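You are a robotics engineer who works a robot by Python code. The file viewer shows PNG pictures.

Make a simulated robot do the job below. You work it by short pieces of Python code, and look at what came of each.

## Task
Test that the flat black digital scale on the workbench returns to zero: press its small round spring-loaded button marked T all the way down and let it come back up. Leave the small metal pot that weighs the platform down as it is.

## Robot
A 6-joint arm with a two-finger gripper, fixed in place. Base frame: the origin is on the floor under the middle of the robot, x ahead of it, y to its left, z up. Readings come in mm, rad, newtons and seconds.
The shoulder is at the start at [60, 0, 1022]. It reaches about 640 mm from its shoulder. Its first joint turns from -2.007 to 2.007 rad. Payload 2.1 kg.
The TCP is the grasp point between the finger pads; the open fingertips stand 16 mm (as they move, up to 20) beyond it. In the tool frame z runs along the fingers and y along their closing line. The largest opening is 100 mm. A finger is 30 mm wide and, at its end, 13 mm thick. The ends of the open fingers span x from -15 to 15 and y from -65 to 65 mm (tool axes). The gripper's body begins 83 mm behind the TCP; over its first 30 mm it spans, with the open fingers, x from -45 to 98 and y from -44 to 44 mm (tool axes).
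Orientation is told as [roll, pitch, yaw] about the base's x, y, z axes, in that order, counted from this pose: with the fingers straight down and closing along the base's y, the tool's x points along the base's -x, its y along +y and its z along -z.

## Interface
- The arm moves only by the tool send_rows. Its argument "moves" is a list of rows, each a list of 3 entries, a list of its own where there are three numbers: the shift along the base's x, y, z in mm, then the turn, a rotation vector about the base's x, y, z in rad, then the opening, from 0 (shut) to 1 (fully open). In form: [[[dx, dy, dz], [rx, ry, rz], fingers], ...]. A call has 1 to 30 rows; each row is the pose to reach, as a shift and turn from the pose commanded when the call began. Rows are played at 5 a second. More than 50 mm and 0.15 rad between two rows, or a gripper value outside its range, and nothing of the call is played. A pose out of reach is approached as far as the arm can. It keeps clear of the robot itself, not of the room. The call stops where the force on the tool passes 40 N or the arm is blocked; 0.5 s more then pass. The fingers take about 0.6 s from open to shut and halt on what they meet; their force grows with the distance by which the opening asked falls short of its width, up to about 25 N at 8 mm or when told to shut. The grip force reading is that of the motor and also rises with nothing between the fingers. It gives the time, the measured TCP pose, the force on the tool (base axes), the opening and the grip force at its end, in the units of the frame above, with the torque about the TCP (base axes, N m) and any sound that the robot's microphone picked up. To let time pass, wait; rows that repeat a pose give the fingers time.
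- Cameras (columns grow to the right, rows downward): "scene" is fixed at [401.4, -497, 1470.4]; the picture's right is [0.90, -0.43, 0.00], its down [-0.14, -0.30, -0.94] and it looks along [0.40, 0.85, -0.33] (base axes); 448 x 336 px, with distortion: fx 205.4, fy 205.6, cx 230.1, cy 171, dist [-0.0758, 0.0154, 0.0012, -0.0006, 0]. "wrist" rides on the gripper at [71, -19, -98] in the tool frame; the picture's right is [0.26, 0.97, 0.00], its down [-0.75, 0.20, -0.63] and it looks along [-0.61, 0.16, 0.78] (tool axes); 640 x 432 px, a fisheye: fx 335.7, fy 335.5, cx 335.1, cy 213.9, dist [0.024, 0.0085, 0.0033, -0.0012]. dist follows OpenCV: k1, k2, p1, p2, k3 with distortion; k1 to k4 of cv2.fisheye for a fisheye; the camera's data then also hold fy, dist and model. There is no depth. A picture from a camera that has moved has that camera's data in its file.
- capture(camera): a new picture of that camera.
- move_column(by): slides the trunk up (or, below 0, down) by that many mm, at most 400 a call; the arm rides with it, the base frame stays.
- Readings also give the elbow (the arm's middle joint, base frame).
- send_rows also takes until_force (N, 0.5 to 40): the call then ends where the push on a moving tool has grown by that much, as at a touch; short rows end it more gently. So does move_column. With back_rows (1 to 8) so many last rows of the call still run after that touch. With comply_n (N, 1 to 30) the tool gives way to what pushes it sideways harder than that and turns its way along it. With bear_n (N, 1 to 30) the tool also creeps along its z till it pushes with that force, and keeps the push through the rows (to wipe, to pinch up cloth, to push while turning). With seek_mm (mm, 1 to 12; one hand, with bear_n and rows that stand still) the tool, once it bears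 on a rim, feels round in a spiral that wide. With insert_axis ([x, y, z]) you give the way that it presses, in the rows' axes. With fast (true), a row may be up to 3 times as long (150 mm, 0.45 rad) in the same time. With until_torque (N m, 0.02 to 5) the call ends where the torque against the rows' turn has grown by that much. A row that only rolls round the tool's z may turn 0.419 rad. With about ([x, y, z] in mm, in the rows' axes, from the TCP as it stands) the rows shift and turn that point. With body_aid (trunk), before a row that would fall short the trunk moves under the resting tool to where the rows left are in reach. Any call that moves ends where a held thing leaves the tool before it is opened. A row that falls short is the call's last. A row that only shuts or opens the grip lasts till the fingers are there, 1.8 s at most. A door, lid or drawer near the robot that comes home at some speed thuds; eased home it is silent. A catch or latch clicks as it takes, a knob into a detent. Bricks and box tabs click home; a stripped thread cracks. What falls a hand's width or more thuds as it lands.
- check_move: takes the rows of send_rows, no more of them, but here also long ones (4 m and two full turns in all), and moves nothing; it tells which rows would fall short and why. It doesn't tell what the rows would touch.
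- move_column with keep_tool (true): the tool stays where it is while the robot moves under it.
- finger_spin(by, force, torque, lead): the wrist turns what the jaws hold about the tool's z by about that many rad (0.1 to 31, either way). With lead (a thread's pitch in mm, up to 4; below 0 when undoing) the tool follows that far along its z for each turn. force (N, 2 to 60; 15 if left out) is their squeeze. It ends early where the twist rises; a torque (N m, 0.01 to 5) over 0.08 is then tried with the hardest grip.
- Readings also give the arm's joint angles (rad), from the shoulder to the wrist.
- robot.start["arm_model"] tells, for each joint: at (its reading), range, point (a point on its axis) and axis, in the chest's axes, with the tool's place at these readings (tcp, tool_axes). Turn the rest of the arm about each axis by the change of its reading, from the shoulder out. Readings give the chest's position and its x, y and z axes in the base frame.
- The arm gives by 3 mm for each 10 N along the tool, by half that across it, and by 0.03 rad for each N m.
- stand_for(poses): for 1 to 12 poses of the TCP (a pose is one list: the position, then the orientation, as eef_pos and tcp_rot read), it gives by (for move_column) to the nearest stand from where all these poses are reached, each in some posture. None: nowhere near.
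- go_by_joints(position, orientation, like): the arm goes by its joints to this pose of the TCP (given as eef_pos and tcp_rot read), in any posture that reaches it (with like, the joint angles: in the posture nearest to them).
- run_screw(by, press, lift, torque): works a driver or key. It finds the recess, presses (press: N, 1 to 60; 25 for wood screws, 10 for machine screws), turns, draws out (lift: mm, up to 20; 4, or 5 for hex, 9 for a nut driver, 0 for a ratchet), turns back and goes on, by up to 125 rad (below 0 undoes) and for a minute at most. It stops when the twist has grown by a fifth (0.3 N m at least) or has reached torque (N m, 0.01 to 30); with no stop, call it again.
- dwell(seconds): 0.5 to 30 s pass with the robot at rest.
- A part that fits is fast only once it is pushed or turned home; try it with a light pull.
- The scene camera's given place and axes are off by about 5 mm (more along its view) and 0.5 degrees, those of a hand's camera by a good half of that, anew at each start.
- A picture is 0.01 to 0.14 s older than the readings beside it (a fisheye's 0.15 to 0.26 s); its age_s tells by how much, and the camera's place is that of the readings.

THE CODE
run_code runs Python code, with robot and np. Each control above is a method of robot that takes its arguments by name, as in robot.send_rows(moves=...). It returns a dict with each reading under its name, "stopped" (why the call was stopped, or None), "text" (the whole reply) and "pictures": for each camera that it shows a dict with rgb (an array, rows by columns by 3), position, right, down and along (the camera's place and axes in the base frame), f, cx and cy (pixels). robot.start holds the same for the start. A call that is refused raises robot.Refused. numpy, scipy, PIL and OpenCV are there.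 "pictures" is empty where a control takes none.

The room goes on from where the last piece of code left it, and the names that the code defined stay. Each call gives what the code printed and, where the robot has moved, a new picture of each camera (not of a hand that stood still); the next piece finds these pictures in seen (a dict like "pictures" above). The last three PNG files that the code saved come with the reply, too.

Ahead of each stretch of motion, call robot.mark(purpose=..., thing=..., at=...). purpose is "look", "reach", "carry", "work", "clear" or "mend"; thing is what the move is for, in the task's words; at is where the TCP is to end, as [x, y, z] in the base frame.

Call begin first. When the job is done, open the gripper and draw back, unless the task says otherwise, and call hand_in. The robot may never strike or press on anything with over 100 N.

Request:
begin()

```text
The code runs in /workdir/runs/start0.
time_s: 0.0
eef_pos: [267.7, 94.3, 1120.4]
tcp_rot: [0.0, 0.0, 0.0]
ft_force: [0.0, 0.2, -0.2]
moment: [0.0, -0.05, 0.01]
finger_gap: 99.9
gripper_force: 0.0
joint angles: [-0.422, 0.108, 0.0, 1.075, 0.0, 1.96, 0.422]
elbow: [108.2, 20.8, 1234.4]
trunk travel left (down, up): [-657.0, 333.0]
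chest position: [0.3, -0.6, 1022.0]
chest axes: [[1.0, 0.0002, 0.0], [-0.0002, 1.0, -0.0002], [0.0, 0.0002, 1.0]]
at 0 s; pictures: scene, wrist
```

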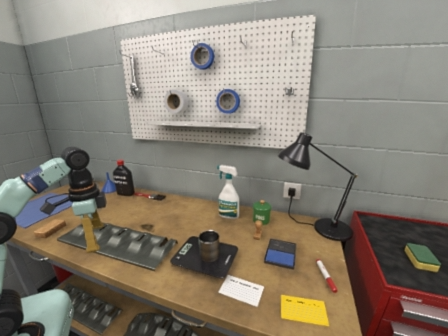

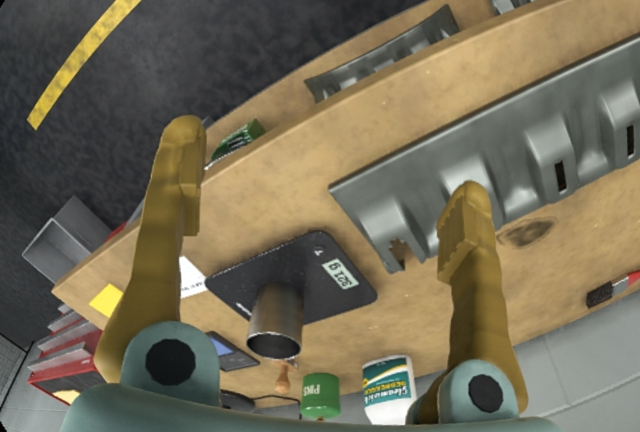

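```python
import cv2
from PIL import Image
print(robot.start.keys())
P=robot.start['pictures']
for k,v in P.items():
    print(k,{a:b for a,b in v.items() if a!='rgb'})
print(robot.start['arm_model'])
def crop(p,box,s,name):
    im=Image.fromarray(p['rgb']).crop(box)
    im=im.resize((im.width*s,im.height*s),Image.BICUBIC); im.save(name)
crop(P['scene'],(150,210,270,300),8,'a.png')
crop(P['wrist'],(195,210,395,380),5,'b.png')
```

```text
dict_keys(['stopped', 'text', 'time_s', 'eef_pos', 'tcp_rot', 'ft_force', 'moment', 'finger_gap', 'gripper_force', 'joint angles', 'elbow', 'trunk travel left (down, up)', 'chest position', 'chest axes', 'pictures', 'arm_model'])
scene {'position': array([ 401.4, -497. , 1470.4]), 'right': array([ 0.9044, -0.4266,  0.    ]), 'down': array([-0.1407, -0.2982, -0.9441]), 'along': array([ 0.4027,  0.8539, -0.3297]), 'f': 205.4, 'cx': 230.1, 'cy': 171.0, 'fy': 205.6, 'dist': array([-0.0758,  0.0154,  0.0012, -0.0006,  0.    ]), 'model': 'radial', 'age_s': 0.096}
wrist {'position': array([ 197.2,   74. , 1217.6]), 'right': array([-0.2568,  0.9665,  0.0011]), 'down': array([0.7514, 0.1989, 0.6292]), 'along': array([ 0.6078,  0.1624, -0.7773]), 'f': 335.7, 'cx': 335.1, 'cy': 213.9, 'fy': 335.5, 'dist': array([ 0.024 ,  0.0085,  0.0033, -0.0012]), 'model': 'fisheye', 'age_s': 0.236}
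{'at': [-0.42324, 0.10751, 0.0, 1.07477, -0.00017, 1.95931, 0.42289], 'range': [[-1.95477, 1.95477], [-0.31416, 2.70526], [0.0, 0.0], [0.03491, 2.56563], [-2.86234, 2.86234], [-2.00713, 2.00713], [-3.00197, 3.00197]], 'point': [[60.0, -0.2, -100.0], [60.0, -0.2, 0.0], [66.4, 2.7, 65.2], [108.6, 21.6, 214.0], [152.6, 41.5, 266.2], [268.3, 93.6, 318.1], [268.3, 93.6, 248.1]], 'axis': [[0.0, 0.0002, -1.0], [-0.4107, 0.9118, 0.0002], [0.0, 0.0, 0.0], [-0.4107, 0.9118, 0.0002], [0.8438, 0.38, 0.3789], [-0.4106, 0.9118, 0.0001], [0.0, 0.0001, -1.0]], 'slides': [False, False, False, False, False, False, False], 'tcp': [268.3, 93.6, 98.1], 'tool_axes': [[-1.0, -0.0002, 0.0], [-0.0002, 1.0, 0.0001], [0.0, 0.0001, -1.0]]}
at 0 s; pictures: a.png, b.png
```

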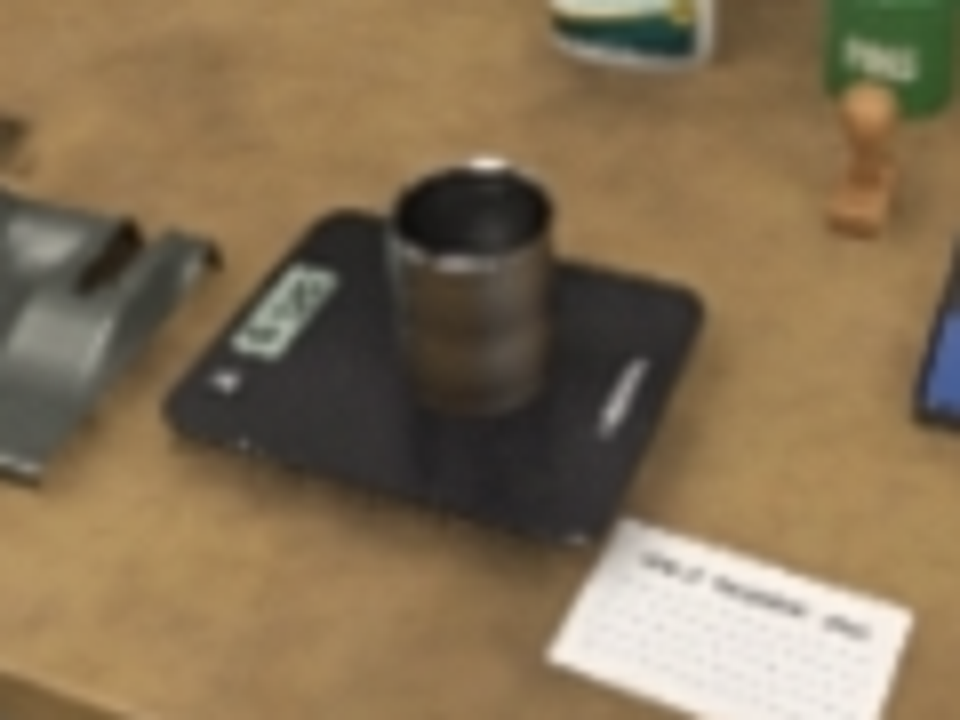

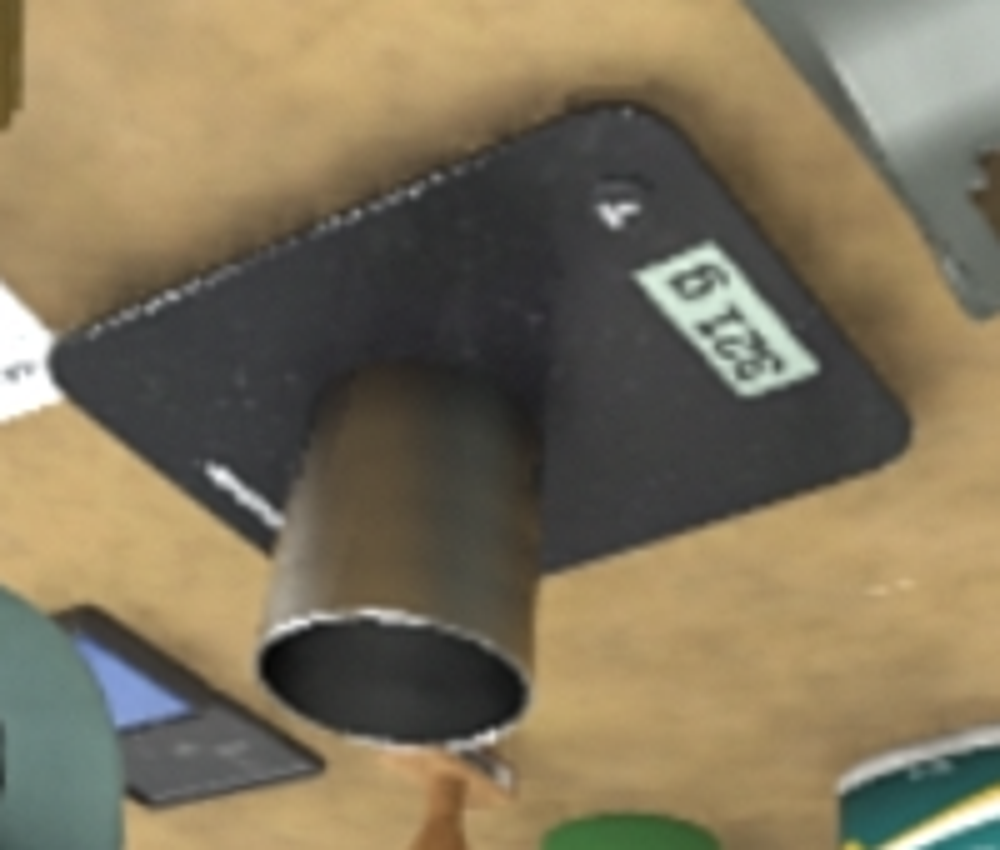

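```python
def KK(p): return np.array([[p['f'],0,p['cx']],[0,p['fy'],p['cy']],[0,0,1.]])
def RR(p): return np.stack([p['right'],p['down'],p['along']],1)
def ray(p,uv):
    a=np.array(uv,float).reshape(1,1,2)
    if p['model']=='fisheye': n=cv2.fisheye.undistortPoints(a,KK(p),np.array(p['dist'],float))
    else: n=cv2.undistortPoints(a,KK(p),np.array(p['dist'],float))
    d=RR(p)@np.array([*n.ravel(),1.]); return np.array(p['position'],float),d/np.linalg.norm(d)
def proj(p,X):
    c=(RR(p).T@(np.array(X,float)-p['position'])).reshape(1,1,3)
    if p['model']=='fisheye': u,_=cv2.fisheye.projectPoints(c,np.zeros(3),np.zeros(3),KK(p),np.array(p['dist'],float))
    else: u,_=cv2.projectPoints(c,np.zeros(3),np.zeros(3),KK(p),np.array(p['dist'],float))
    return u.ravel()
def tri(*rs):
    A=np.zeros((3,3));b=np.zeros(3)
    for o,d in rs:
        M=np.eye(3)-np.outer(d,d);A+=M;b+=M@o
    X=np.linalg.solve(A,b)
    return X,[round(float(np.linalg.norm(np.cross(X-o,d))),1) for o,d in rs]
def onz(p,uv,z):
    o,d=ray(p,uv);return o+d*(z-o[2])/d[2]
S=lambda x,y:(150+x/8-.5,210+y/8-.5)
W=lambda x,y:(195+x/5-.5,210+y/5-.5)
for n,s,w in [('T',(226,381),(619,212)),('disp',(285,312),(727,318)),('pot top',(472,212),(394,680)),('c near T',(165,412),(635,105)),('c2',(590,545),(52,365)),('c3',(335,210),(908,440)),('logo end',(605,435),(208,468))]:
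    print(n,tri(ray(P['scene'],S(*s)),ray(P['wrist'],W(*w))))
crop(P['scene'],(0,130,224,336),4,'a.png')
crop(P['wrist'],(295,225,345,275),16,'b.png')
```

```text
T (array([483.91755332, 128.23009607, 927.4827899 ]), [2.9, 2.9])
disp (array([520.09577877, 166.00182543, 924.38929485]), [1.9, 1.9])
pot top (array([ 595.11696149,   96.7770891 , 1005.73688878]), [0.6, 0.6])
c near T (array([454.68740021, 125.4459253 , 921.60700437]), [2.2, 2.2])
c2 (array([603.5551841 , -17.80260182, 916.63897039]), [3.8, 3.8])
c3 (array([563.08760839, 233.22387506, 923.47554519]), [0.2, 0.2])
logo end (array([632.46673678,  32.09543342, 921.45602977]), [4.1, 4.1])
at 0 s; pictures: a.png, b.png
```

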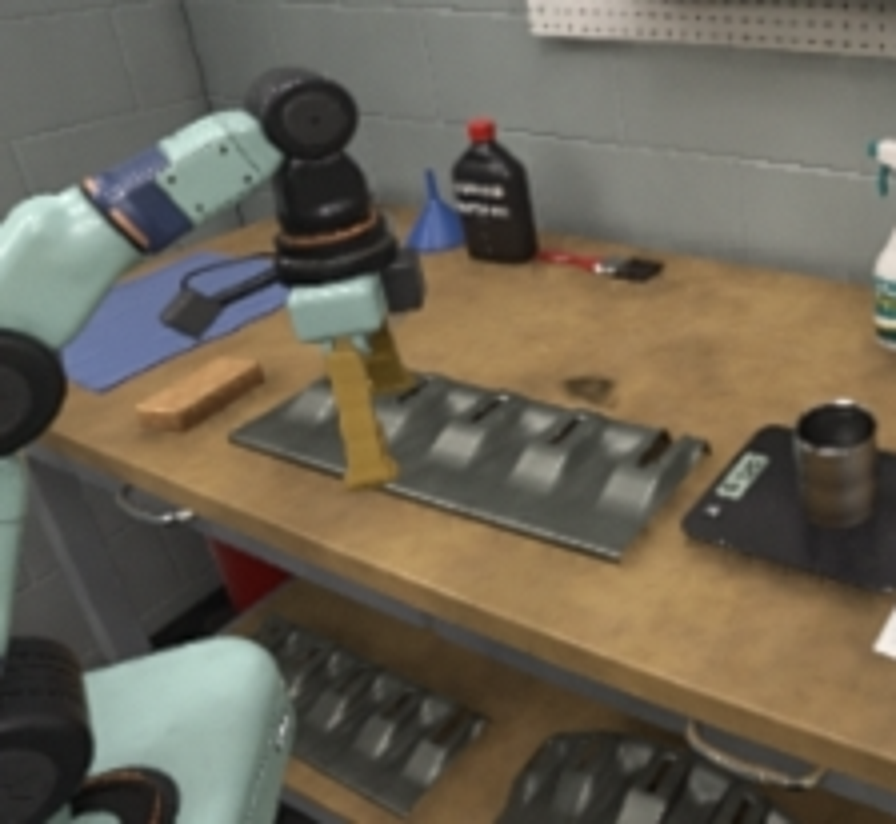

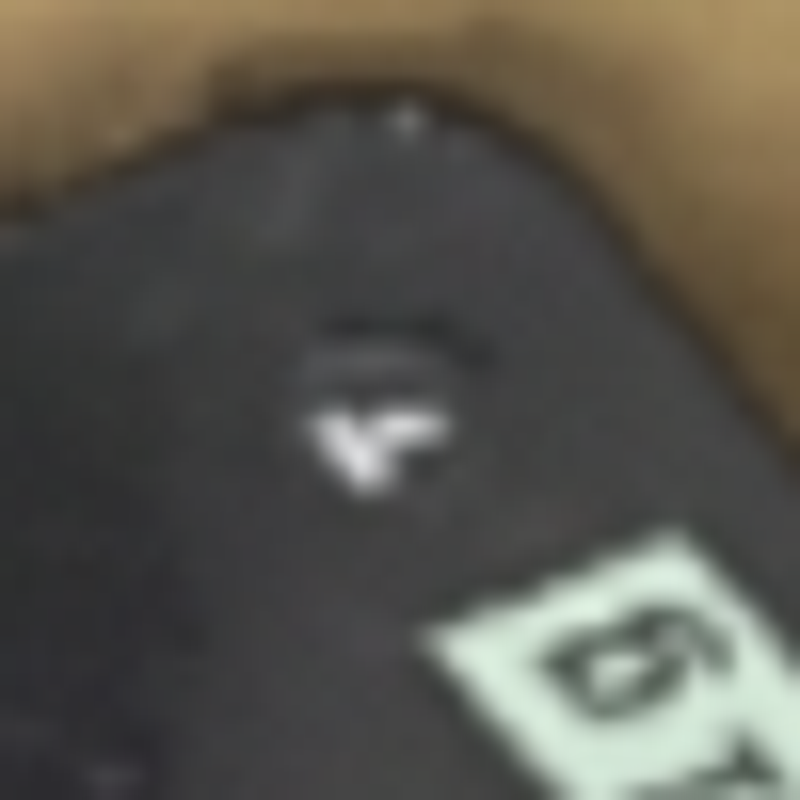

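```python
from scipy.spatial.transform import Rotation as Rot
crop(P['scene'],(70,195,120,260),14,'a.png')
crop(P['wrist'],(120,100,240,260),6,'b.png')
crop(P['wrist'],(415,165,535,325),6,'c.png')
p0=np.array(robot.start['eef_pos'])
B=np.array([484,128,927.])
az=np.arctan2(128,424)
ax=np.array([np.sin(az),-np.cos(az),0])
for th in [0,8,12,16,20,25,30]:
    R=Rot.from_rotvec(ax*np.radians(th))*Rot.from_rotvec([0,0,az])
    z=R.apply([0,0,-1])
    e=R.as_euler('xyz')
    pr=B-z*18
    print(th,z.round(2),robot.stand_for(poses=[[*pr,*e],[*(pr+[0,0,50]),*e]])['text'])
    print('   ',robot.check_move(moves=[[list(pr+[0,0,50]-p0),list(R.as_rotvec()),0],[list(pr-p0),list(R.as_rotvec()),0]])['text'])
```

```text
0 [ 0.  0. -1.] by: None
    would fall short: row 1, 2 (row 1: joint 5 at its end (1 is at the shoulder); short by 114.0 mm and 0.14 rad; no clear posture reaches the last pose from here; it does with the tool turned by [0.454, -0.244, 0.0] rad about the base axes; with body_aid the robot looks for a place from which the rows are in reach)
8 [ 0.13  0.04 -0.99] by: None
    would fall short: row 1, 2 (row 1: the arm is stretched; short by 69.0 mm and 0.087 rad; the last pose is in reach with the trunk moved by 50.0 mm; with body_aid the robot looks for a place from which the rows are in reach)
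12 [ 0.2   0.06 -0.98] by: 200.0
    would fall short: row 1 (row 1: the arm is stretched; short by 33.0 mm and 0.052 rad; another posture of the arm reaches the last pose; with body_aid the robot looks for a place from which the rows are in reach)
16 [ 0.26  0.08 -0.96] by: 100.0
    every row is in reach
20 [ 0.33  0.1  -0.94] by: 100.0
    every row is in reach
25 [ 0.4   0.12 -0.91] by: 100.0
    every row is in reach
30 [ 0.48  0.14 -0.87] by: 100.0
    every row is in reach
at 0 s; pictures: scene, wrist, a.png, b.png, c.png
```

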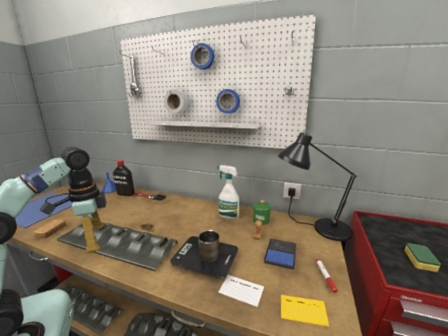

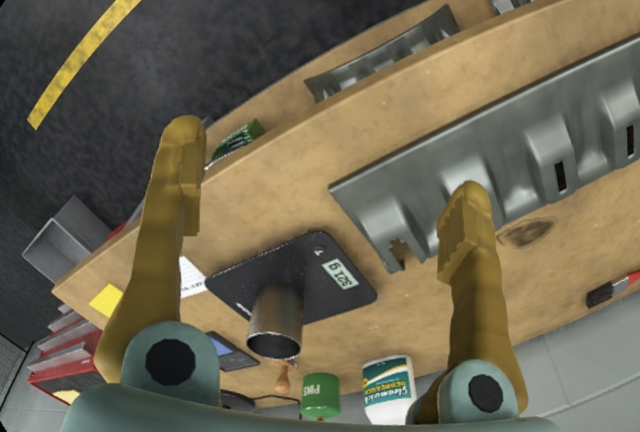

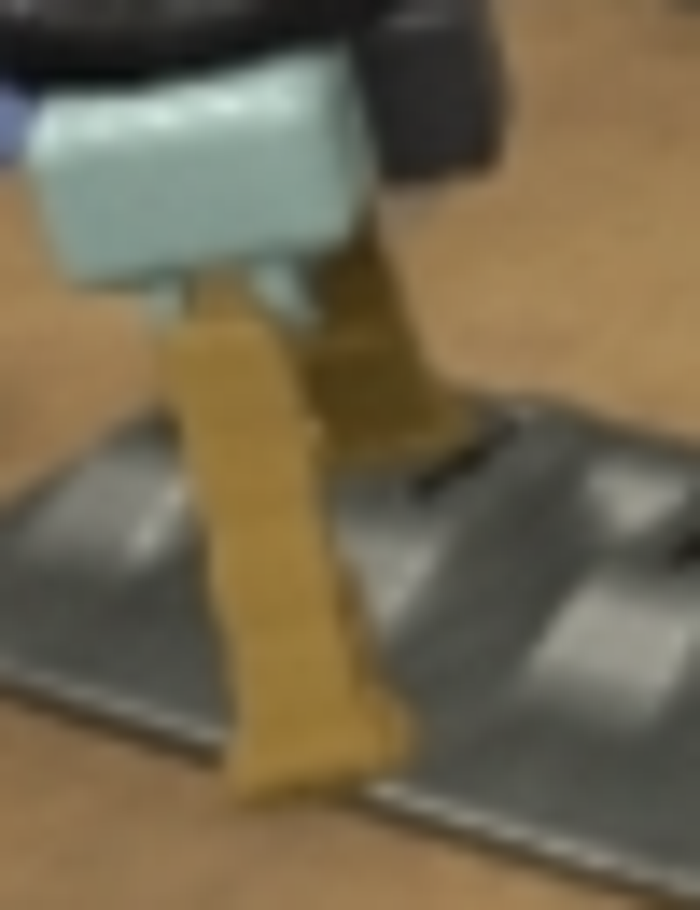

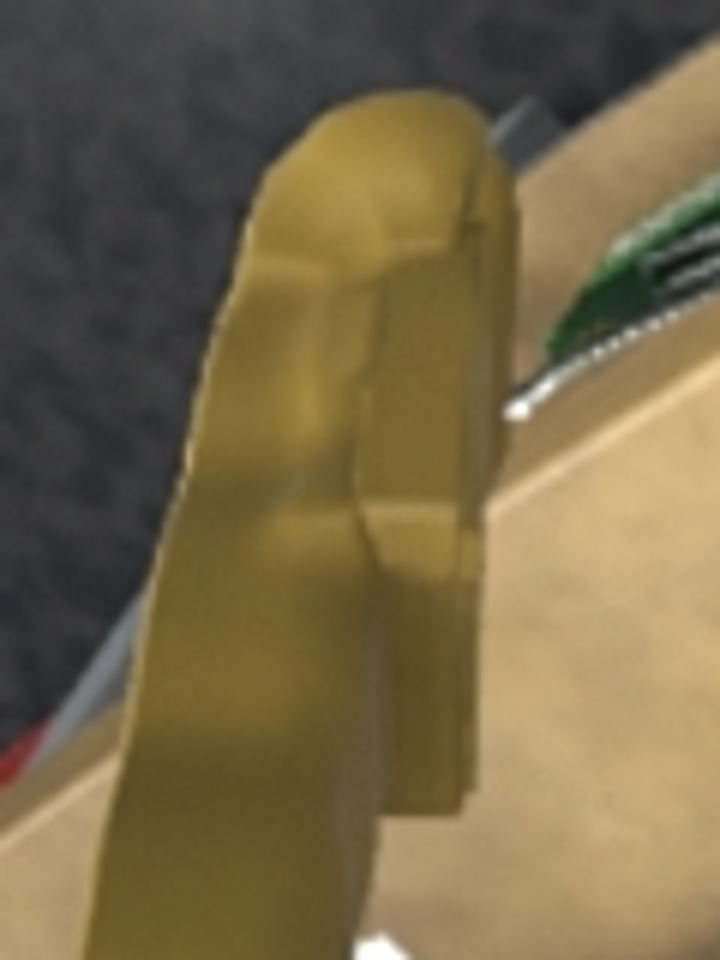

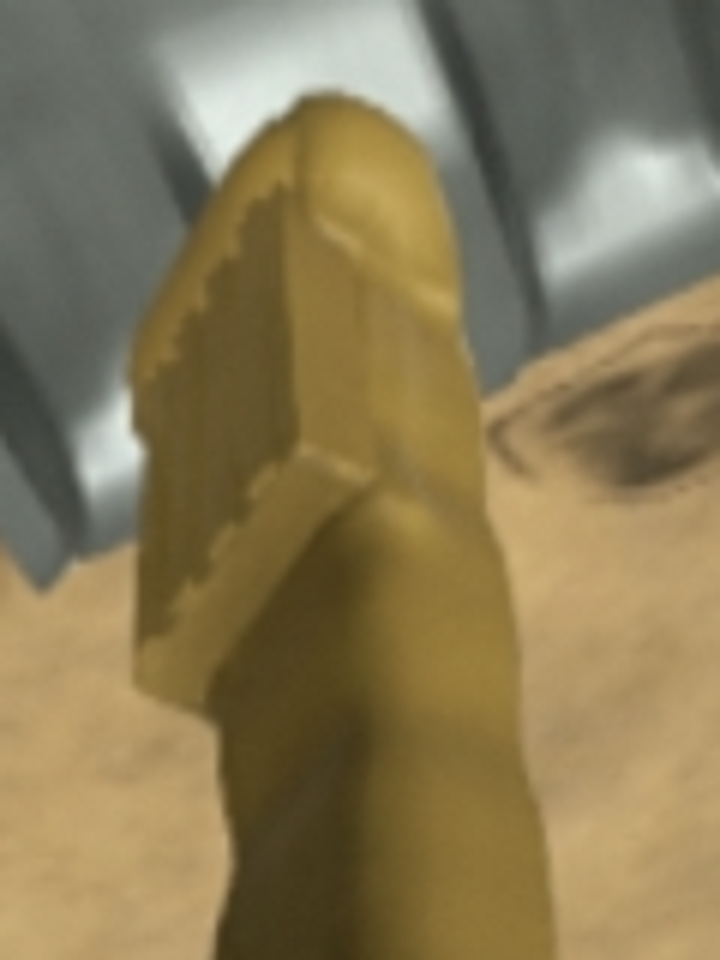

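```python
Rg=Rot.from_rotvec(ax*np.radians(22))*Rot.from_rotvec([0,0,az])
T0=np.diag([-1.,1,-1])
M=Rg.as_matrix()@T0
tip=np.array([12,0,18.])
hov=B+[0,0,40]-M@tip
print(hov)
N=11
rows=[]
for i in range(1,N+1):
    u=i/N; s=u*u*(3-2*u)
    d=(hov-p0)*np.array([s,s,s**1.15])
    rows.append([list(d),list(Rg.as_rotvec()*s),float(max(0,1-1.4*u))])
c=robot.check_move(moves=rows);print(c['text'])
if 'every row' in c['text']:
    robot.mark(purpose='reach',thing='button marked T',at=list(hov))
    r=robot.send_rows(moves=rows);print(r['text'])
```

```text
[488.19624266 129.26679024 988.1845885 ]
every row is in reach
time_s: 2.6
eef_pos: [489.2, 129.2, 987.8]
tcp_rot: [0.001, -0.382, 0.294]
ft_force: [0.3, 0.3, -0.4]
moment: [0.0, 0.01, -0.02]
finger_gap: 0.2
gripper_force: 24.0
joint angles: [-0.291, 0.695, 0.0, 0.918, 0.002, 1.147, -0.003]
elbow: [215.8, 45.6, 1170.9]
joints allow a turn about the tool's z of: [2.967, -2.967]
trunk travel left (down, up): [-657.0, 333.0]
chest position: [0.3, -0.5, 1022.0]
chest axes: [[1.0, 0.0, 0.0], [0.0, 1.0, -0.0003], [0.0, 0.0003, 1.0]]
at 3 s; pictures: scene, wrist
```

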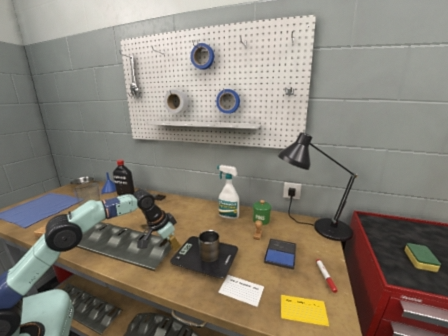

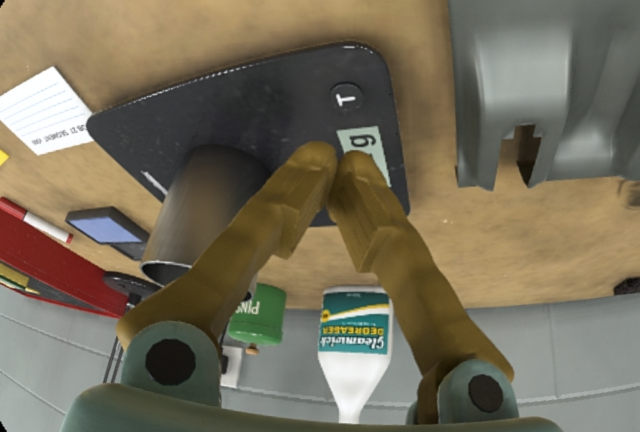

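```python
Q=dict(seen)
w=Q['wrist']
print({a:b for a,b in w.items() if a!='rgb'})
im=Image.fromarray(np.clip((w['rgb']/255.)**0.6*255,0,255).astype('uint8')).crop((316,68,376,138)).resize((840,980),Image.BICUBIC);im.save('a.png')
crop(w,(260,120,420,280),6,'b.png')
crop(Q['scene'],(140,205,220,275),12,'c.png')
print(proj(w,B))
```

```text
{'position': array([ 395.8,   81.2, 1052.4]), 'right': array([-0.5091,  0.8553, -0.0959]), 'down': array([0.3839, 0.3254, 0.8642]), 'along': array([ 0.7703,  0.4032, -0.4939]), 'f': 335.7, 'cx': 335.1, 'cy': 213.9, 'fy': 335.5, 'dist': array([ 0.024 ,  0.0085,  0.0033, -0.0012]), 'model': 'fisheye', 'age_s': 0.242}
[350.5044445   86.27782463]
at 3 s; pictures: a.png, b.png, c.png
```

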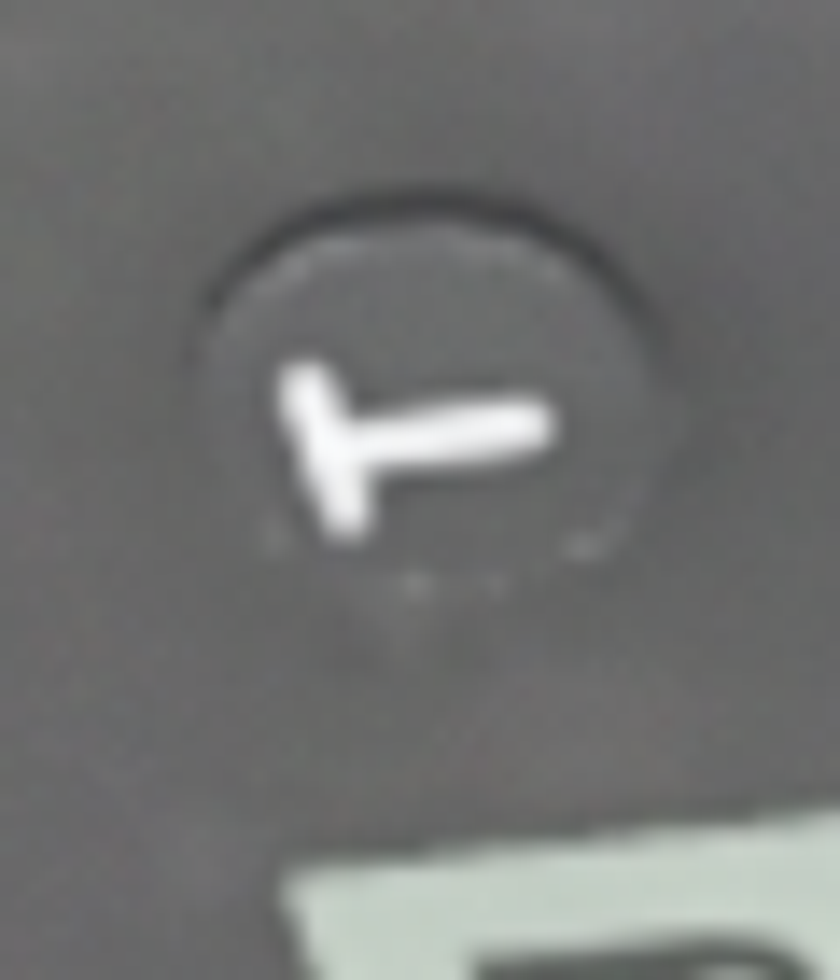

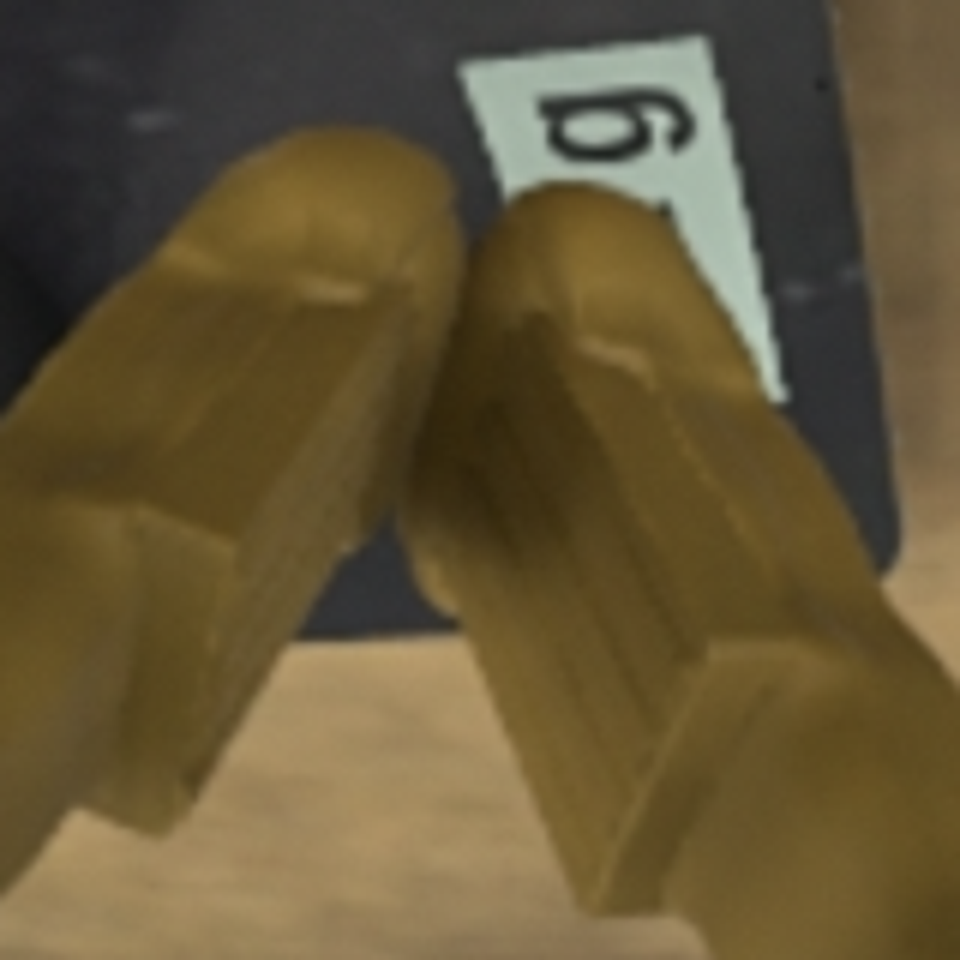

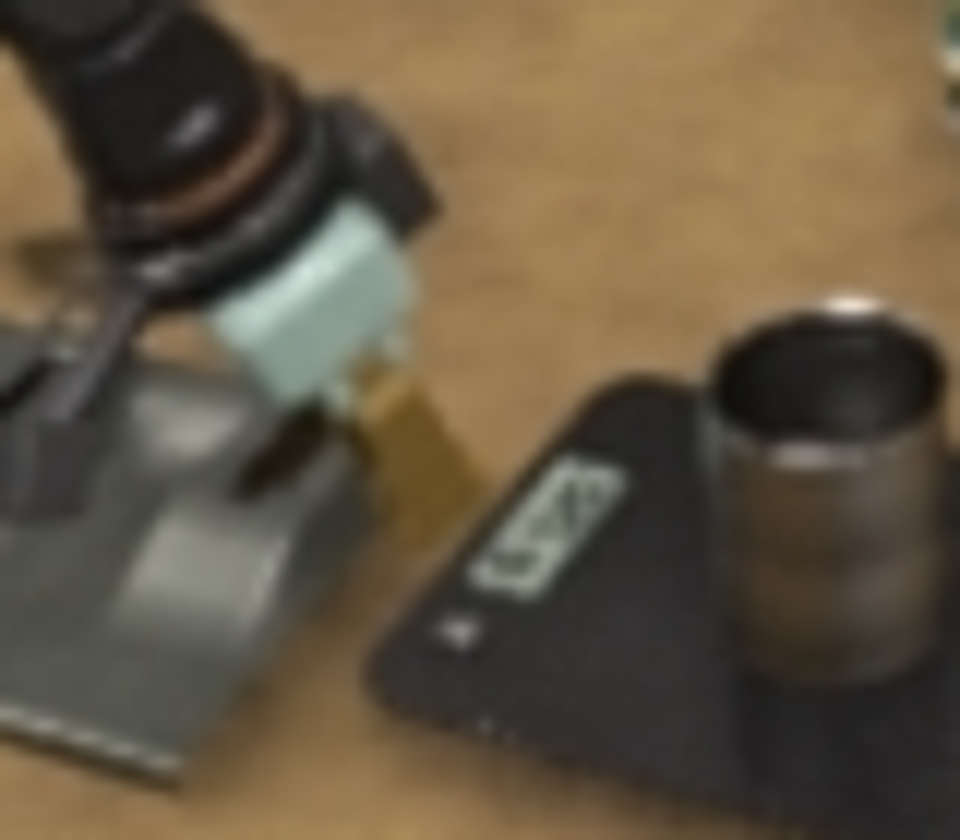

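```python
w=robot.capture(camera='wrist')['pictures']['wrist']
print(np.abs(w['rgb'].astype(int)-Q['wrist']['rgb']).mean())
def cen(p,box,th):
    g=p['rgb'].astype(float).mean(2)[box[1]:box[3],box[0]:box[2]]
    g=np.clip(g-np.median(g)-th,0,None); yy,xx=np.mgrid[box[1]:box[3],box[0]:box[2]]
    return (g*xx).sum()/g.sum(),(g*yy).sum()/g.sum()
c0=cen(P['wrist'],(311,245,326,257),10);c1=cen(w,(330,88,362,112),10);cs=cen(P['scene'],(174,255,182,261),10)
print(c0,c1,cen(Q['wrist'],(330,88,362,112),10),cs)
print('ww',tri(ray(P['wrist'],c0),ray(w,c1)))
print('ws',tri(ray(P['scene'],cs),ray(w,c1)))
print('all',tri(ray(P['scene'],cs),ray(w,c1),ray(P['wrist'],c0)))
Bq=lambda x,y:(260+x/6-.5,120+y/6-.5)
Aq=lambda x,y:(316+x/14-.5,68+y/14-.5)
for a,b in [((633,272),(458,63)),((712,239),(708,35))]:
    print('disp corner',tri(ray(P['wrist'],W(*a)),ray(w,Bq(*b))))
for z in (918,921,924,927):
    print(z,onz(w,Aq(432,428),z),np.linalg.norm(onz(w,Aq(200,400),z)-onz(w,Aq(665,420),z)))
Mn=Rot.from_euler('xyz',r['tcp_rot']).as_matrix()@T0; pn=np.array(r['eef_pos'])
for n,uv in [('L edge',(355,127)),('L cen',(345,230)),('R edge',(585,183)),('R cen',(575,285)),('mid',(465,260))]:
    o,d=ray(w,Bq(*uv));o=Mn.T@(o-pn);d=Mn.T@d
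    print(n,[(o+d*(z-o[2])/d[2]).round(1) for z in (10,13,16,19)])
```

```text
4.35024112654321
(np.float64(317.83098591549293), np.float64(252.07392772927153)) (np.float64(343.55140821969167), np.float64(98.98664417264163)) (np.float64(343.53839394679034), np.float64(98.98786917256531)) (np.float64(177.7506072874494), np.float64(257.0469635627531))
ww (array([498.46047658, 132.1134035 , 918.14827012]), [1.0, 1.0])
ws (array([484.17762489, 124.55621742, 932.17428616]), [4.1, 4.1])
all (array([485.1753135 , 127.20993832, 930.05661844]), [4.6, 4.0, 1.9])
disp corner (array([521.92447859, 141.64307553, 916.23214688]), [1.4, 1.4])
disp corner (array([505.44782315, 159.0433663 , 914.99968975]), [1.5, 1.5])
918 [498.18520807 133.86642373 918.        ] 17.106157569630142
921 [495.89982397 132.69083391 921.        ] 16.724323695308073
924 [493.61443986 131.5152441  924.        ] 16.342489820985957
927 [491.32905575 130.33965428 927.        ] 15.960655946663856
L edge [array([ 17.9, -10.6,  10. ]), array([ 16.5, -10.3,  13. ]), array([ 15. , -10.1,  16. ]), array([13.5, -9.9, 19. ])]
L cen [array([10.9, -9.5, 10. ]), array([ 9.2, -9.3, 13. ]), array([ 7.5, -9. , 16. ]), array([ 5.8, -8.7, 19. ])]
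R edge [array([17.8,  3.8, 10. ]), array([16.4,  4.4, 13. ]), array([14.9,  5.1, 16. ]), array([13.4,  5.7, 19. ])]
R cen [array([10.7,  5.3, 10. ]), array([ 9.,  6., 13.]), array([ 7.4,  6.7, 16. ]), array([ 5.7,  7.3, 19. ])]
mid [array([10.7, -1.8, 10. ]), array([ 9. , -1.3, 13. ]), array([ 7.3, -0.9, 16. ]), array([ 5.6, -0.4, 19. ])]
at 3 s; pictures: none, as the robot has not moved
```

```python
def avg(cam,n=8):
    ps=[robot.capture(camera=cam)['pictures'][cam] for _ in range(n)]
    p=dict(ps[0]);p['rgb']=np.mean([q['rgb'] for q in ps],0).round().astype('uint8')
    print([q['position'] for q in ps[:3]])
    return p
w1=avg('wrist');s1=avg('scene');w0=P['wrist']
crop(s1,(140,160,340,330),6,'a.png')
crop(w0,(80,170,440,432),4,'b.png')
crop(w1,(0,0,640,432),2,'c.png')
```

```text
[array([ 395.8,   81.2, 1052.4]), array([ 395.8,   81.2, 1052.4]), array([ 395.8,   81.2, 1052.4])]
[array([ 401.4, -497. , 1470.4]), array([ 401.4, -497. , 1470.4]), array([ 401.4, -497. , 1470.4])]
at 3 s; pictures: a.png, b.png, c.png
```

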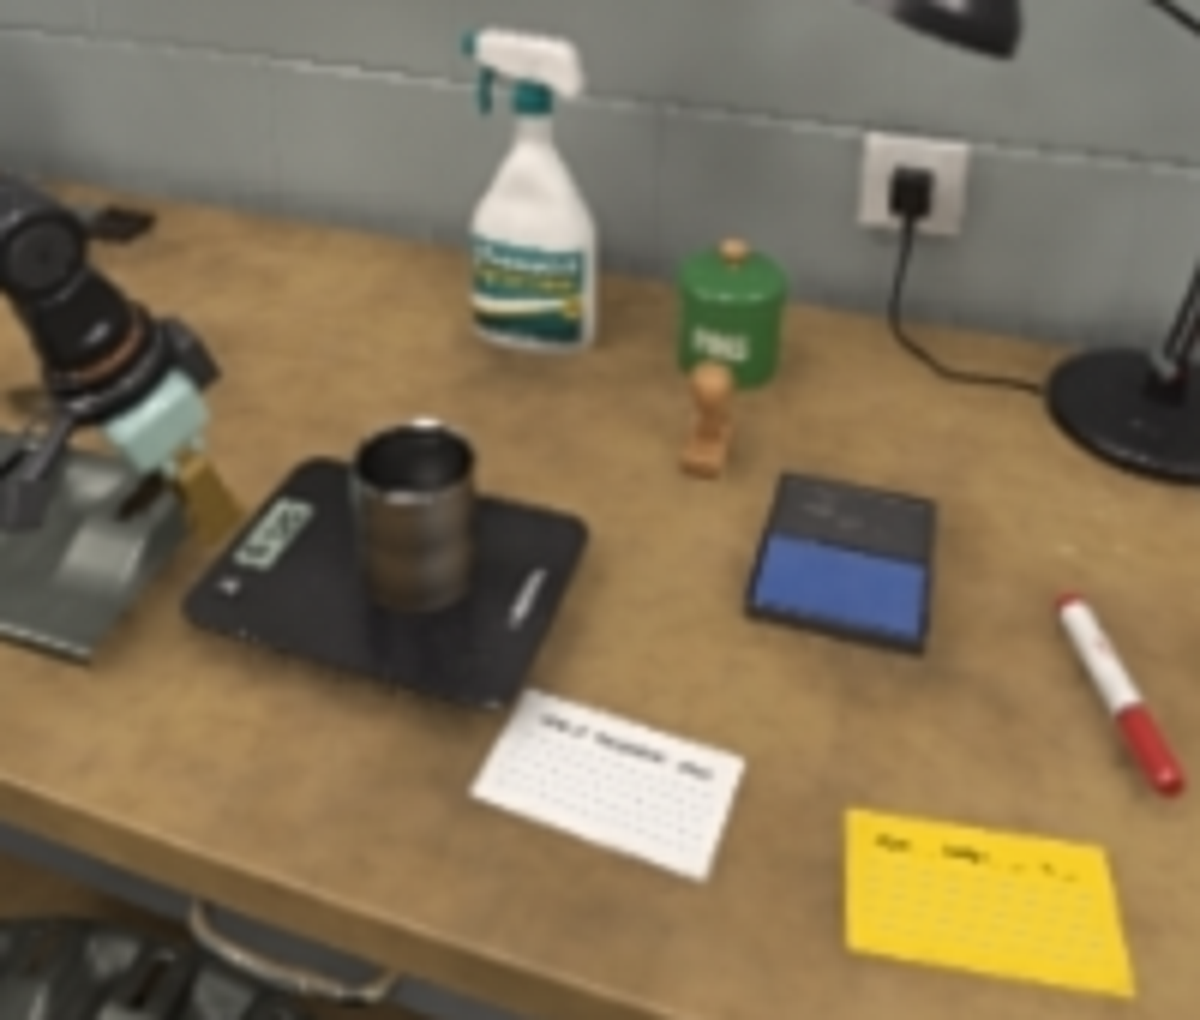

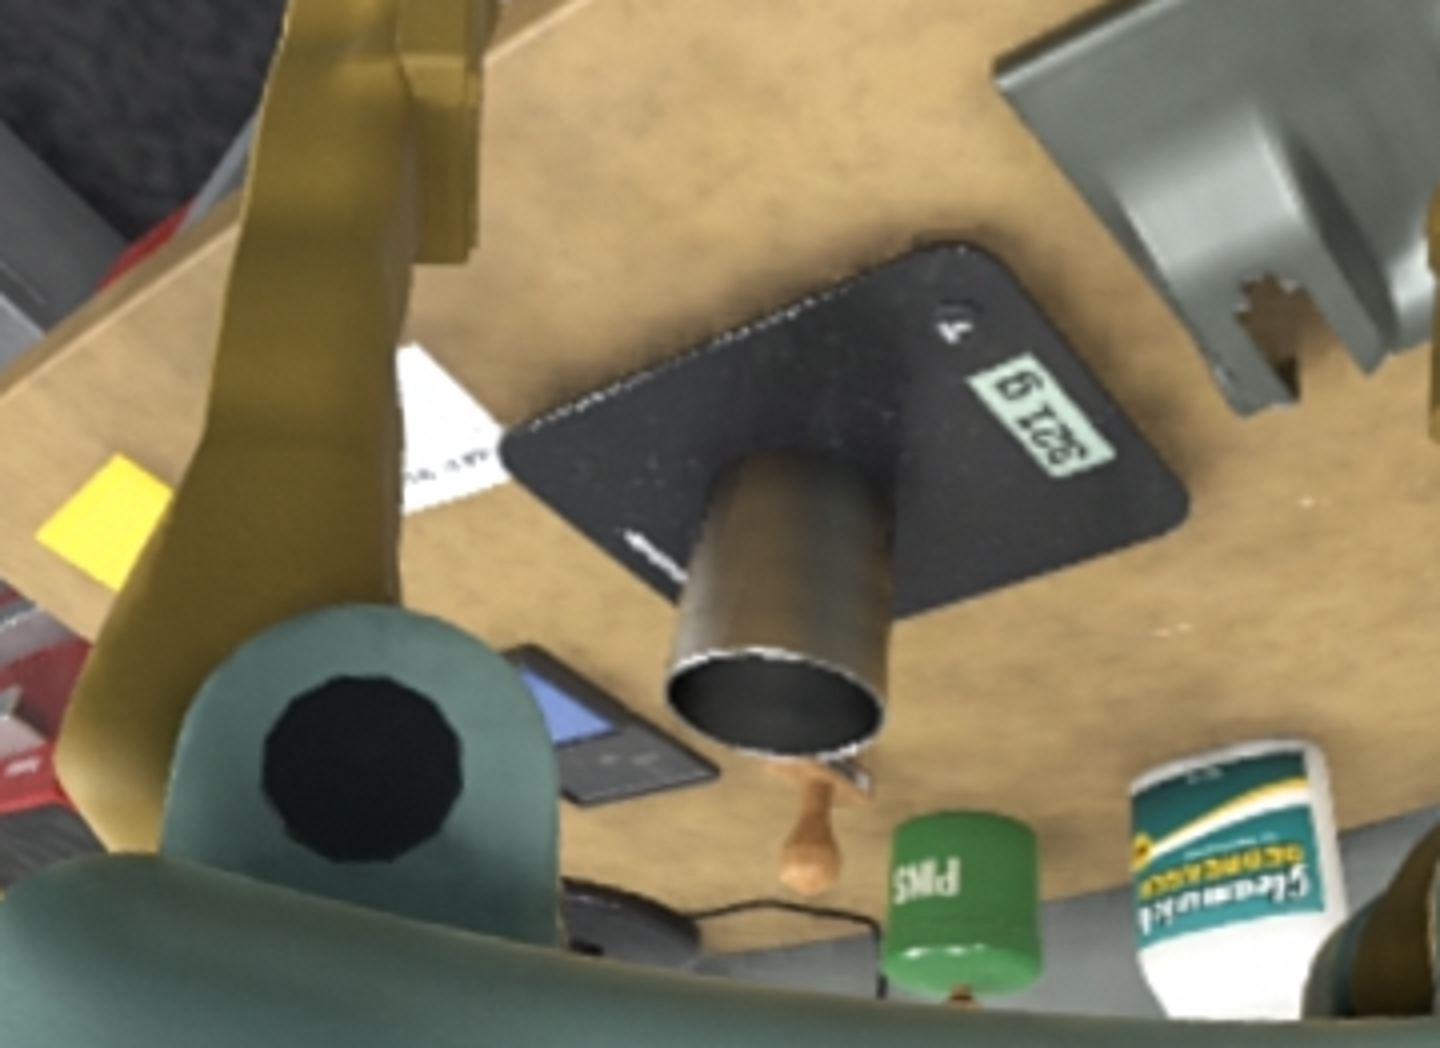

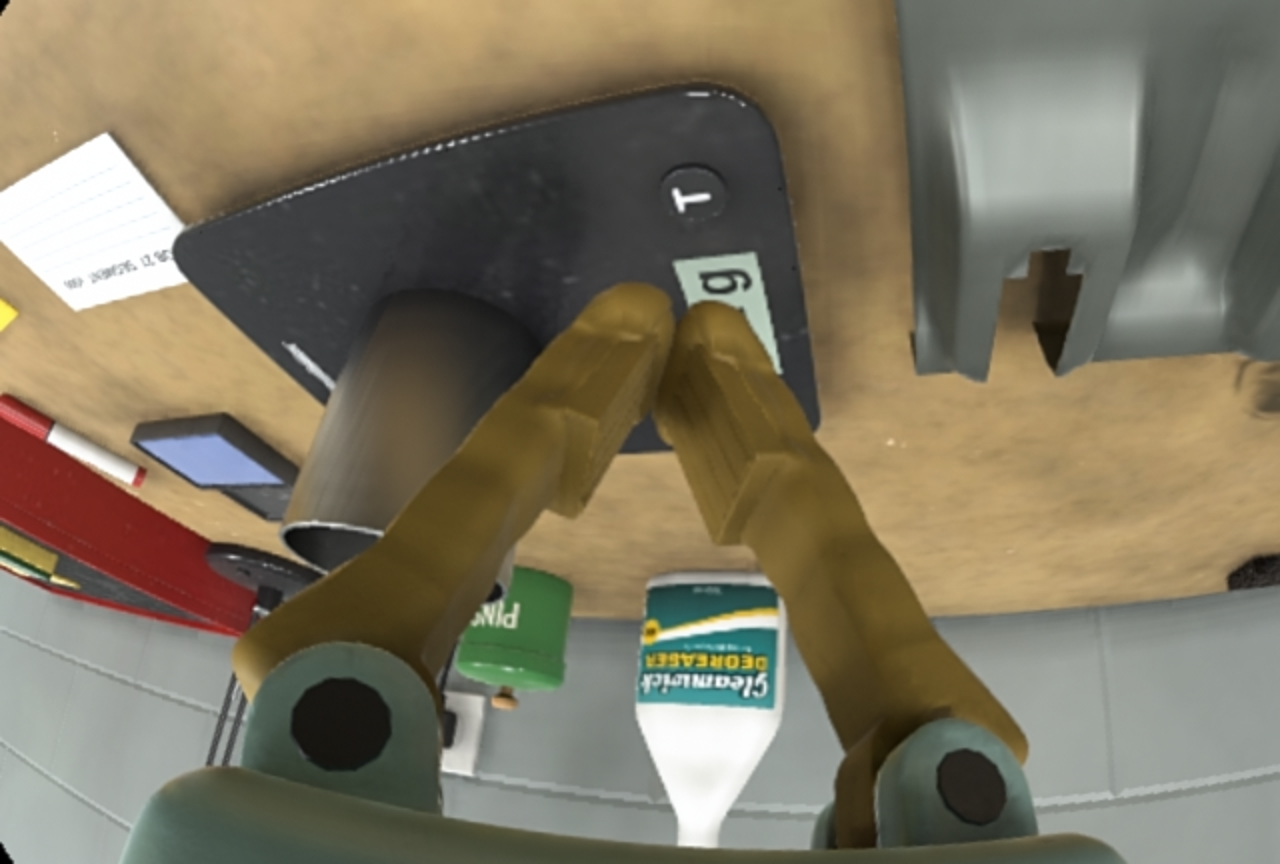

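```python
from scipy.optimize import least_squares
s_=lambda x,y:(140+x/6-.5,160+y/6-.5)
a_=lambda x,y:(80+x/4-.5,170+y/4-.5)
b_=lambda x,y:(x/2-.5,y/2-.5)
cams={'s':s1,'a':w0,'b':w1}
pts={
'T':dict(s=cs,a=c0,b=c1),
'd1':dict(s=s_(268,569),a=W(633,272),b=Bq(458,63)),
'd2':dict(s=s_(235,559),a=W(712,239),b=Bq(708,35)),
'd3':dict(s=s_(283,498),a=W(821,371),b=Bq(789,400)),
'd4':dict(s=s_(314,506),a=W(746,401)),
'card1':dict(s=s_(470,794),a=a_(414,342),b=b_(107,132)),
'card2':dict(s=s_(747,759),b=b_(76,310)),
'y1':dict(s=s_(847,948),a=a_(119,453)),
'y2':dict(s=s_(1135,996),a=a_(35,538)),
'y3':dict(s=s_(846,809),b=b_(18,313)),
'logo':dict(s=s_(513,629),a=a_(624,531),b=b_(284,343)),
'speck':dict(a=a_(1306,501),b=b_(890,442)),
'knob':dict(s=s_(734,249),b=b_(505,702)),
'badge':dict(s=s_(572,308),a=a_(1141,851),b=b_(650,631)),
'label':dict(s=s_(474,236),a=a_(1324,910),b=b_(775,709)),
'stamp':dict(s=s_(712,383),a=a_(809,864)),
'blue1':dict(s=s_(771,537),a=a_(614,729),b=b_(284,483)),
'blue2':dict(s=s_(753,601),a=a_(527,668),b=b_(214,434)),
'blue3':dict(s=s_(917,638),b=b_(136,442)),
'metal':dict(s=s_(88,656),a=a_(995,75)),
}
planes={'top':['d1','d2','d3','d4','logo'],'tab':['card1','card2','y1','y2','y3','speck']}
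def adj(p,e):
    q=dict(p);R=RR(p);U,_,V=np.linalg.svd(R);R=U@V
    q['position']=p['position']+R@e[:3];R=R@Rot.from_rotvec(e[3:]).as_matrix()
    q['right'],q['down'],q['along']=R.T;return q
def BA():
    names=list(pts);wk=[k for k in cams if k!='s']
    X0=np.array([tri(*[ray(cams[c],u) for c,u in pts[n].items()])[0] for n in names])
    nc=12+6*len(wk)
    def un(x):
        C={'s':adj(cams['s'],x[:6])}
        for i,k in enumerate(wk): C[k]=adj(cams[k],x[6:12]+x[12+6*i:18+6*i])
        return C,dict(zip(names,x[nc:].reshape(-1,3)))
    def f(x):
        C,X=un(x);res=[x[:6]/[3,3,5,.006,.006,.006],x[6:12]/[2,2,2.5,.004,.004,.004],(x[12:nc].reshape(-1,6)/[.4,.4,.4,.001,.001,.001]).ravel()]
        for n in names:
            for c,u in pts[n].items(): res.append((proj(C[c],X[n])-u)/(.25 if n=='T' else .5))
        for pl in planes.values():
            z=np.array([X[n][2] for n in pl]);res.append((z-z.mean())/.3)
        return np.concatenate(res)
    o=least_squares(f,np.r_[np.zeros(nc),X0.ravel()],loss='soft_l1',x_scale='jac')
    C,X=un(o.x);cov=np.linalg.inv(o.jac.T@o.jac)
    np.set_printoptions(suppress=True,precision=4)
    print(o.cost,o.x[:nc].reshape(-1,6));print('sd T',np.sqrt(np.diag(cov))[nc:nc+3])
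    for n in names: print(n,X[n].round(1),{c:(proj(C[c],X[n])-u).round(1).tolist() for c,u in pts[n].items()})
    return C,X
C,X=BA()
print('button',onz(C['b'],Aq(432,428),X['T'][2]))
for n,uv in [('L edge',(355,127)),('R edge',(585,183)),('mid',(465,260)),('far mid',(397,500))]:
    o,d=ray(C['b'],Bq(*uv));o=Mn.T@(o-pn);d=Mn.T@d
    print(n,[(o+d*(z-o[2])/d[2]).round(1) for z in (10,13,16,19)])
```

```text
23.304813043420783 [[ 2.5255 -1.1993 -0.7027  0.0035  0.0093 -0.0009]
 [ 2.3178 -0.11   -2.4224 -0.0008  0.0012  0.0028]
 [ 0.0447  0.0913  0.0569 -0.0007  0.0004 -0.0016]
 [ 0.0161 -0.096  -0.1042  0.0006 -0.0003  0.0076]]
sd T [2.3786 2.8622 2.9781]
T [493.8 133.5 921.7] {'s': [0.0, -0.0], 'a': [-0.1, -0.2], 'b': [0.0, 0.1]}
d1 [519.8 143.9 917.4] {'s': [-0.1, -0.2], 'a': [-0.0, 0.2], 'b': [0.0, -0.1]}
d2 [502.4 160.9 917.4] {'s': [-0.1, -0.0], 'a': [-0.0, 0.4], 'b': [0.0, -0.1]}
d3 [545.5 204.5 917.4] {'s': [-0.1, 0.5], 'a': [-0.1, -0.6], 'b': [-0.0, 0.4]}
d4 [565.  188.2 917.5] {'s': [0.4, 0.2], 'a': [0.1, -0.1]}
card1 [579.  -50.5 899.3] {'s': [0.1, -0.3], 'a': [1.6, 0.6], 'b': [-0.3, -0.2]}
card2 [722.9 -96.9 899.4] {'s': [-0.2, 0.1], 'b': [-0.1, 0.1]}
y1 [ 704.3 -208.6  899.4] {'s': [-0.1, 0.3], 'a': [0.1, 0.1]}
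y2 [ 807.7 -287.8  899.4] {'s': [0.0, 0.2], 'a': [0.2, -0.0]}
y3 [ 753.3 -147.   899.5] {'s': [0.3, -0.1], 'b': [0.1, -0.2]}
logo [643.9  34.6 917.5] {'s': [0.4, -1.2], 'a': [0.0, -0.1], 'b': [0.0, -0.1]}
speck [577.5 295.2 899.4] {'a': [-0.1, -0.0], 'b': [0.0, 0.0]}
knob [ 934.   240.3 1007.1] {'s': [0.1, 0.3], 'b': [0.0, 0.1]}
badge [819.1 305.1 948.4] {'s': [-0.1, 0.1], 'a': [0.0, 0.1], 'b': [-0.0, -0.1]}
label [ 756.9  372.4 1001. ] {'s': [-0.6, -0.5], 'a': [0.2, -0.1], 'b': [-0.3, -0.1]}
stamp [850.4 141.  962. ] {'s': [-0.0, 0.5], 'a': [0.1, 0.2]}
blue1 [831.6  34.9 913.3] {'s': [-0.0, -0.2], 'a': [0.3, 0.2], 'b': [-0.2, -0.2]}
blue2 [785.3 -10.  913.6] {'s': [-0.2, 0.0], 'a': [-0.5, 0.5], 'b': [0.2, -0.2]}
blue3 [858.6 -78.6 912.7] {'s': [0.0, -0.3], 'b': [-0.0, -0.1]}
metal [405.5 124.8 907.6] {'s': [-0.0, 0.0], 'a': [0.0, 0.0]}
button [492.4409 134.3217 921.7251]
L edge [array([19.5, -8.3, 10. ]), array([18., -8., 13.]), array([16.5, -7.8, 16. ]), array([15. , -7.6, 19. ])]
R edge [array([19.2,  6.4, 10. ]), array([17.7,  7. , 13. ]), array([16.2,  7.6, 16. ]), array([14.7,  8.3, 19. ])]
mid [array([12. ,  0.6, 10. ]), array([10.3,  1.1, 13. ]), array([ 8.6,  1.5, 16. ]), array([ 6.9,  2. , 19. ])]
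far mid [array([-7.6,  0.9, 10. ]), array([-9.8,  1.4, 13. ]), array([-12. ,   1.9,  16. ]), array([-14.2,   2.4,  19. ])]
at 3 s; pictures: none, as the robot has not moved
```

```python
B=np.array([492.5,134.3,921.7])
rad=np.array([np.cos(az),np.sin(az),0])
R2=Rot.from_rotvec(-rad*np.radians(12))*Rg
M2=R2.as_matrix()@T0
tip=np.array([12,7.5,18.5])
print('lobes',M2@tip,M2@(tip*[1,-1,1]),'body',M2@[98,44,-83])
pre=B+[0,0,10]-M2@tip
rv=(R2*Rg.inv()).as_rotvec()
N=6;rows=[]
for i in range(1,N+1):
    u=i/N;s=u*u*(3-2*u)
    rows.append([list((pre-pn)*s),list(rv*s),0])
c=robot.check_move(moves=rows+[[list(pre-pn-[0,0,20]),list(rv),0]]);print(pre,c['text'])
if 'every row' in c['text']:
    robot.mark(purpose='reach',thing='button marked T',at=list(pre))
    r=robot.send_rows(moves=rows);print(r['text'])
```

```text
lobes [ -4.8363   1.5016 -22.7345] [ -0.596  -12.5446 -19.6158] body [-131.6087   13.9663   30.2173]
[497.3363 132.7984 954.4345] every row is in reach
time_s: 4.3
eef_pos: [497.3, 134.3, 953.6]
tcp_rot: [-0.225, -0.375, 0.379]
ft_force: [-0.2, 0.6, -0.3]
moment: [0.0, 0.0, -0.01]
finger_gap: 0.2
gripper_force: 24.1
joint angles: [-0.408, 0.764, 0.0, 0.979, -0.274, 1.047, 0.169]
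elbow: [220.3, 68.1, 1158.4]
joints allow a turn about the tool's z of: [2.793, -3.142]
trunk travel left (down, up): [-657.0, 333.0]
chest position: [0.3, -0.6, 1022.0]
chest axes: [[1.0, 0.0, 0.0], [0.0, 1.0, -0.0002], [0.0, 0.0002, 1.0]]
at 4 s; pictures: scene, wrist
```

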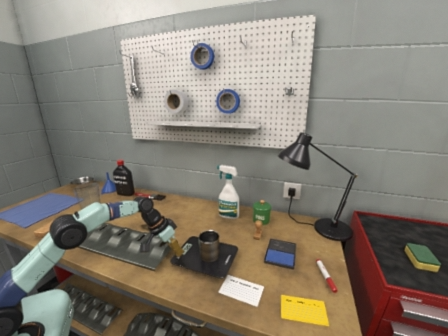

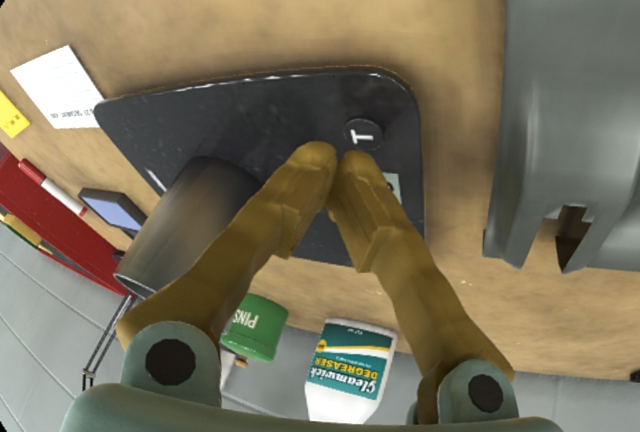

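```python
w2=avg('wrist');s2=avg('scene')
crop(w2,(0,0,640,432),2,'a.png')
crop(w2,(310,100,420,210),9,'b.png')
crop(s2,(150,225,210,275),16,'c.png')
c2=cen(w2,(346,124,378,148),10);print(c2)
```

```text
[array([ 399.8,   98.5, 1021.4]), array([ 399.8,   98.5, 1021.4]), array([ 399.8,   98.5, 1021.4])]
[array([ 401.4, -497. , 1470.4]), array([ 401.4, -497. , 1470.4]), array([ 401.4, -497. , 1470.4])]
(np.float64(359.1302970949495), np.float64(136.36436691134745))
at 4 s; pictures: a.png, b.png, c.png
```

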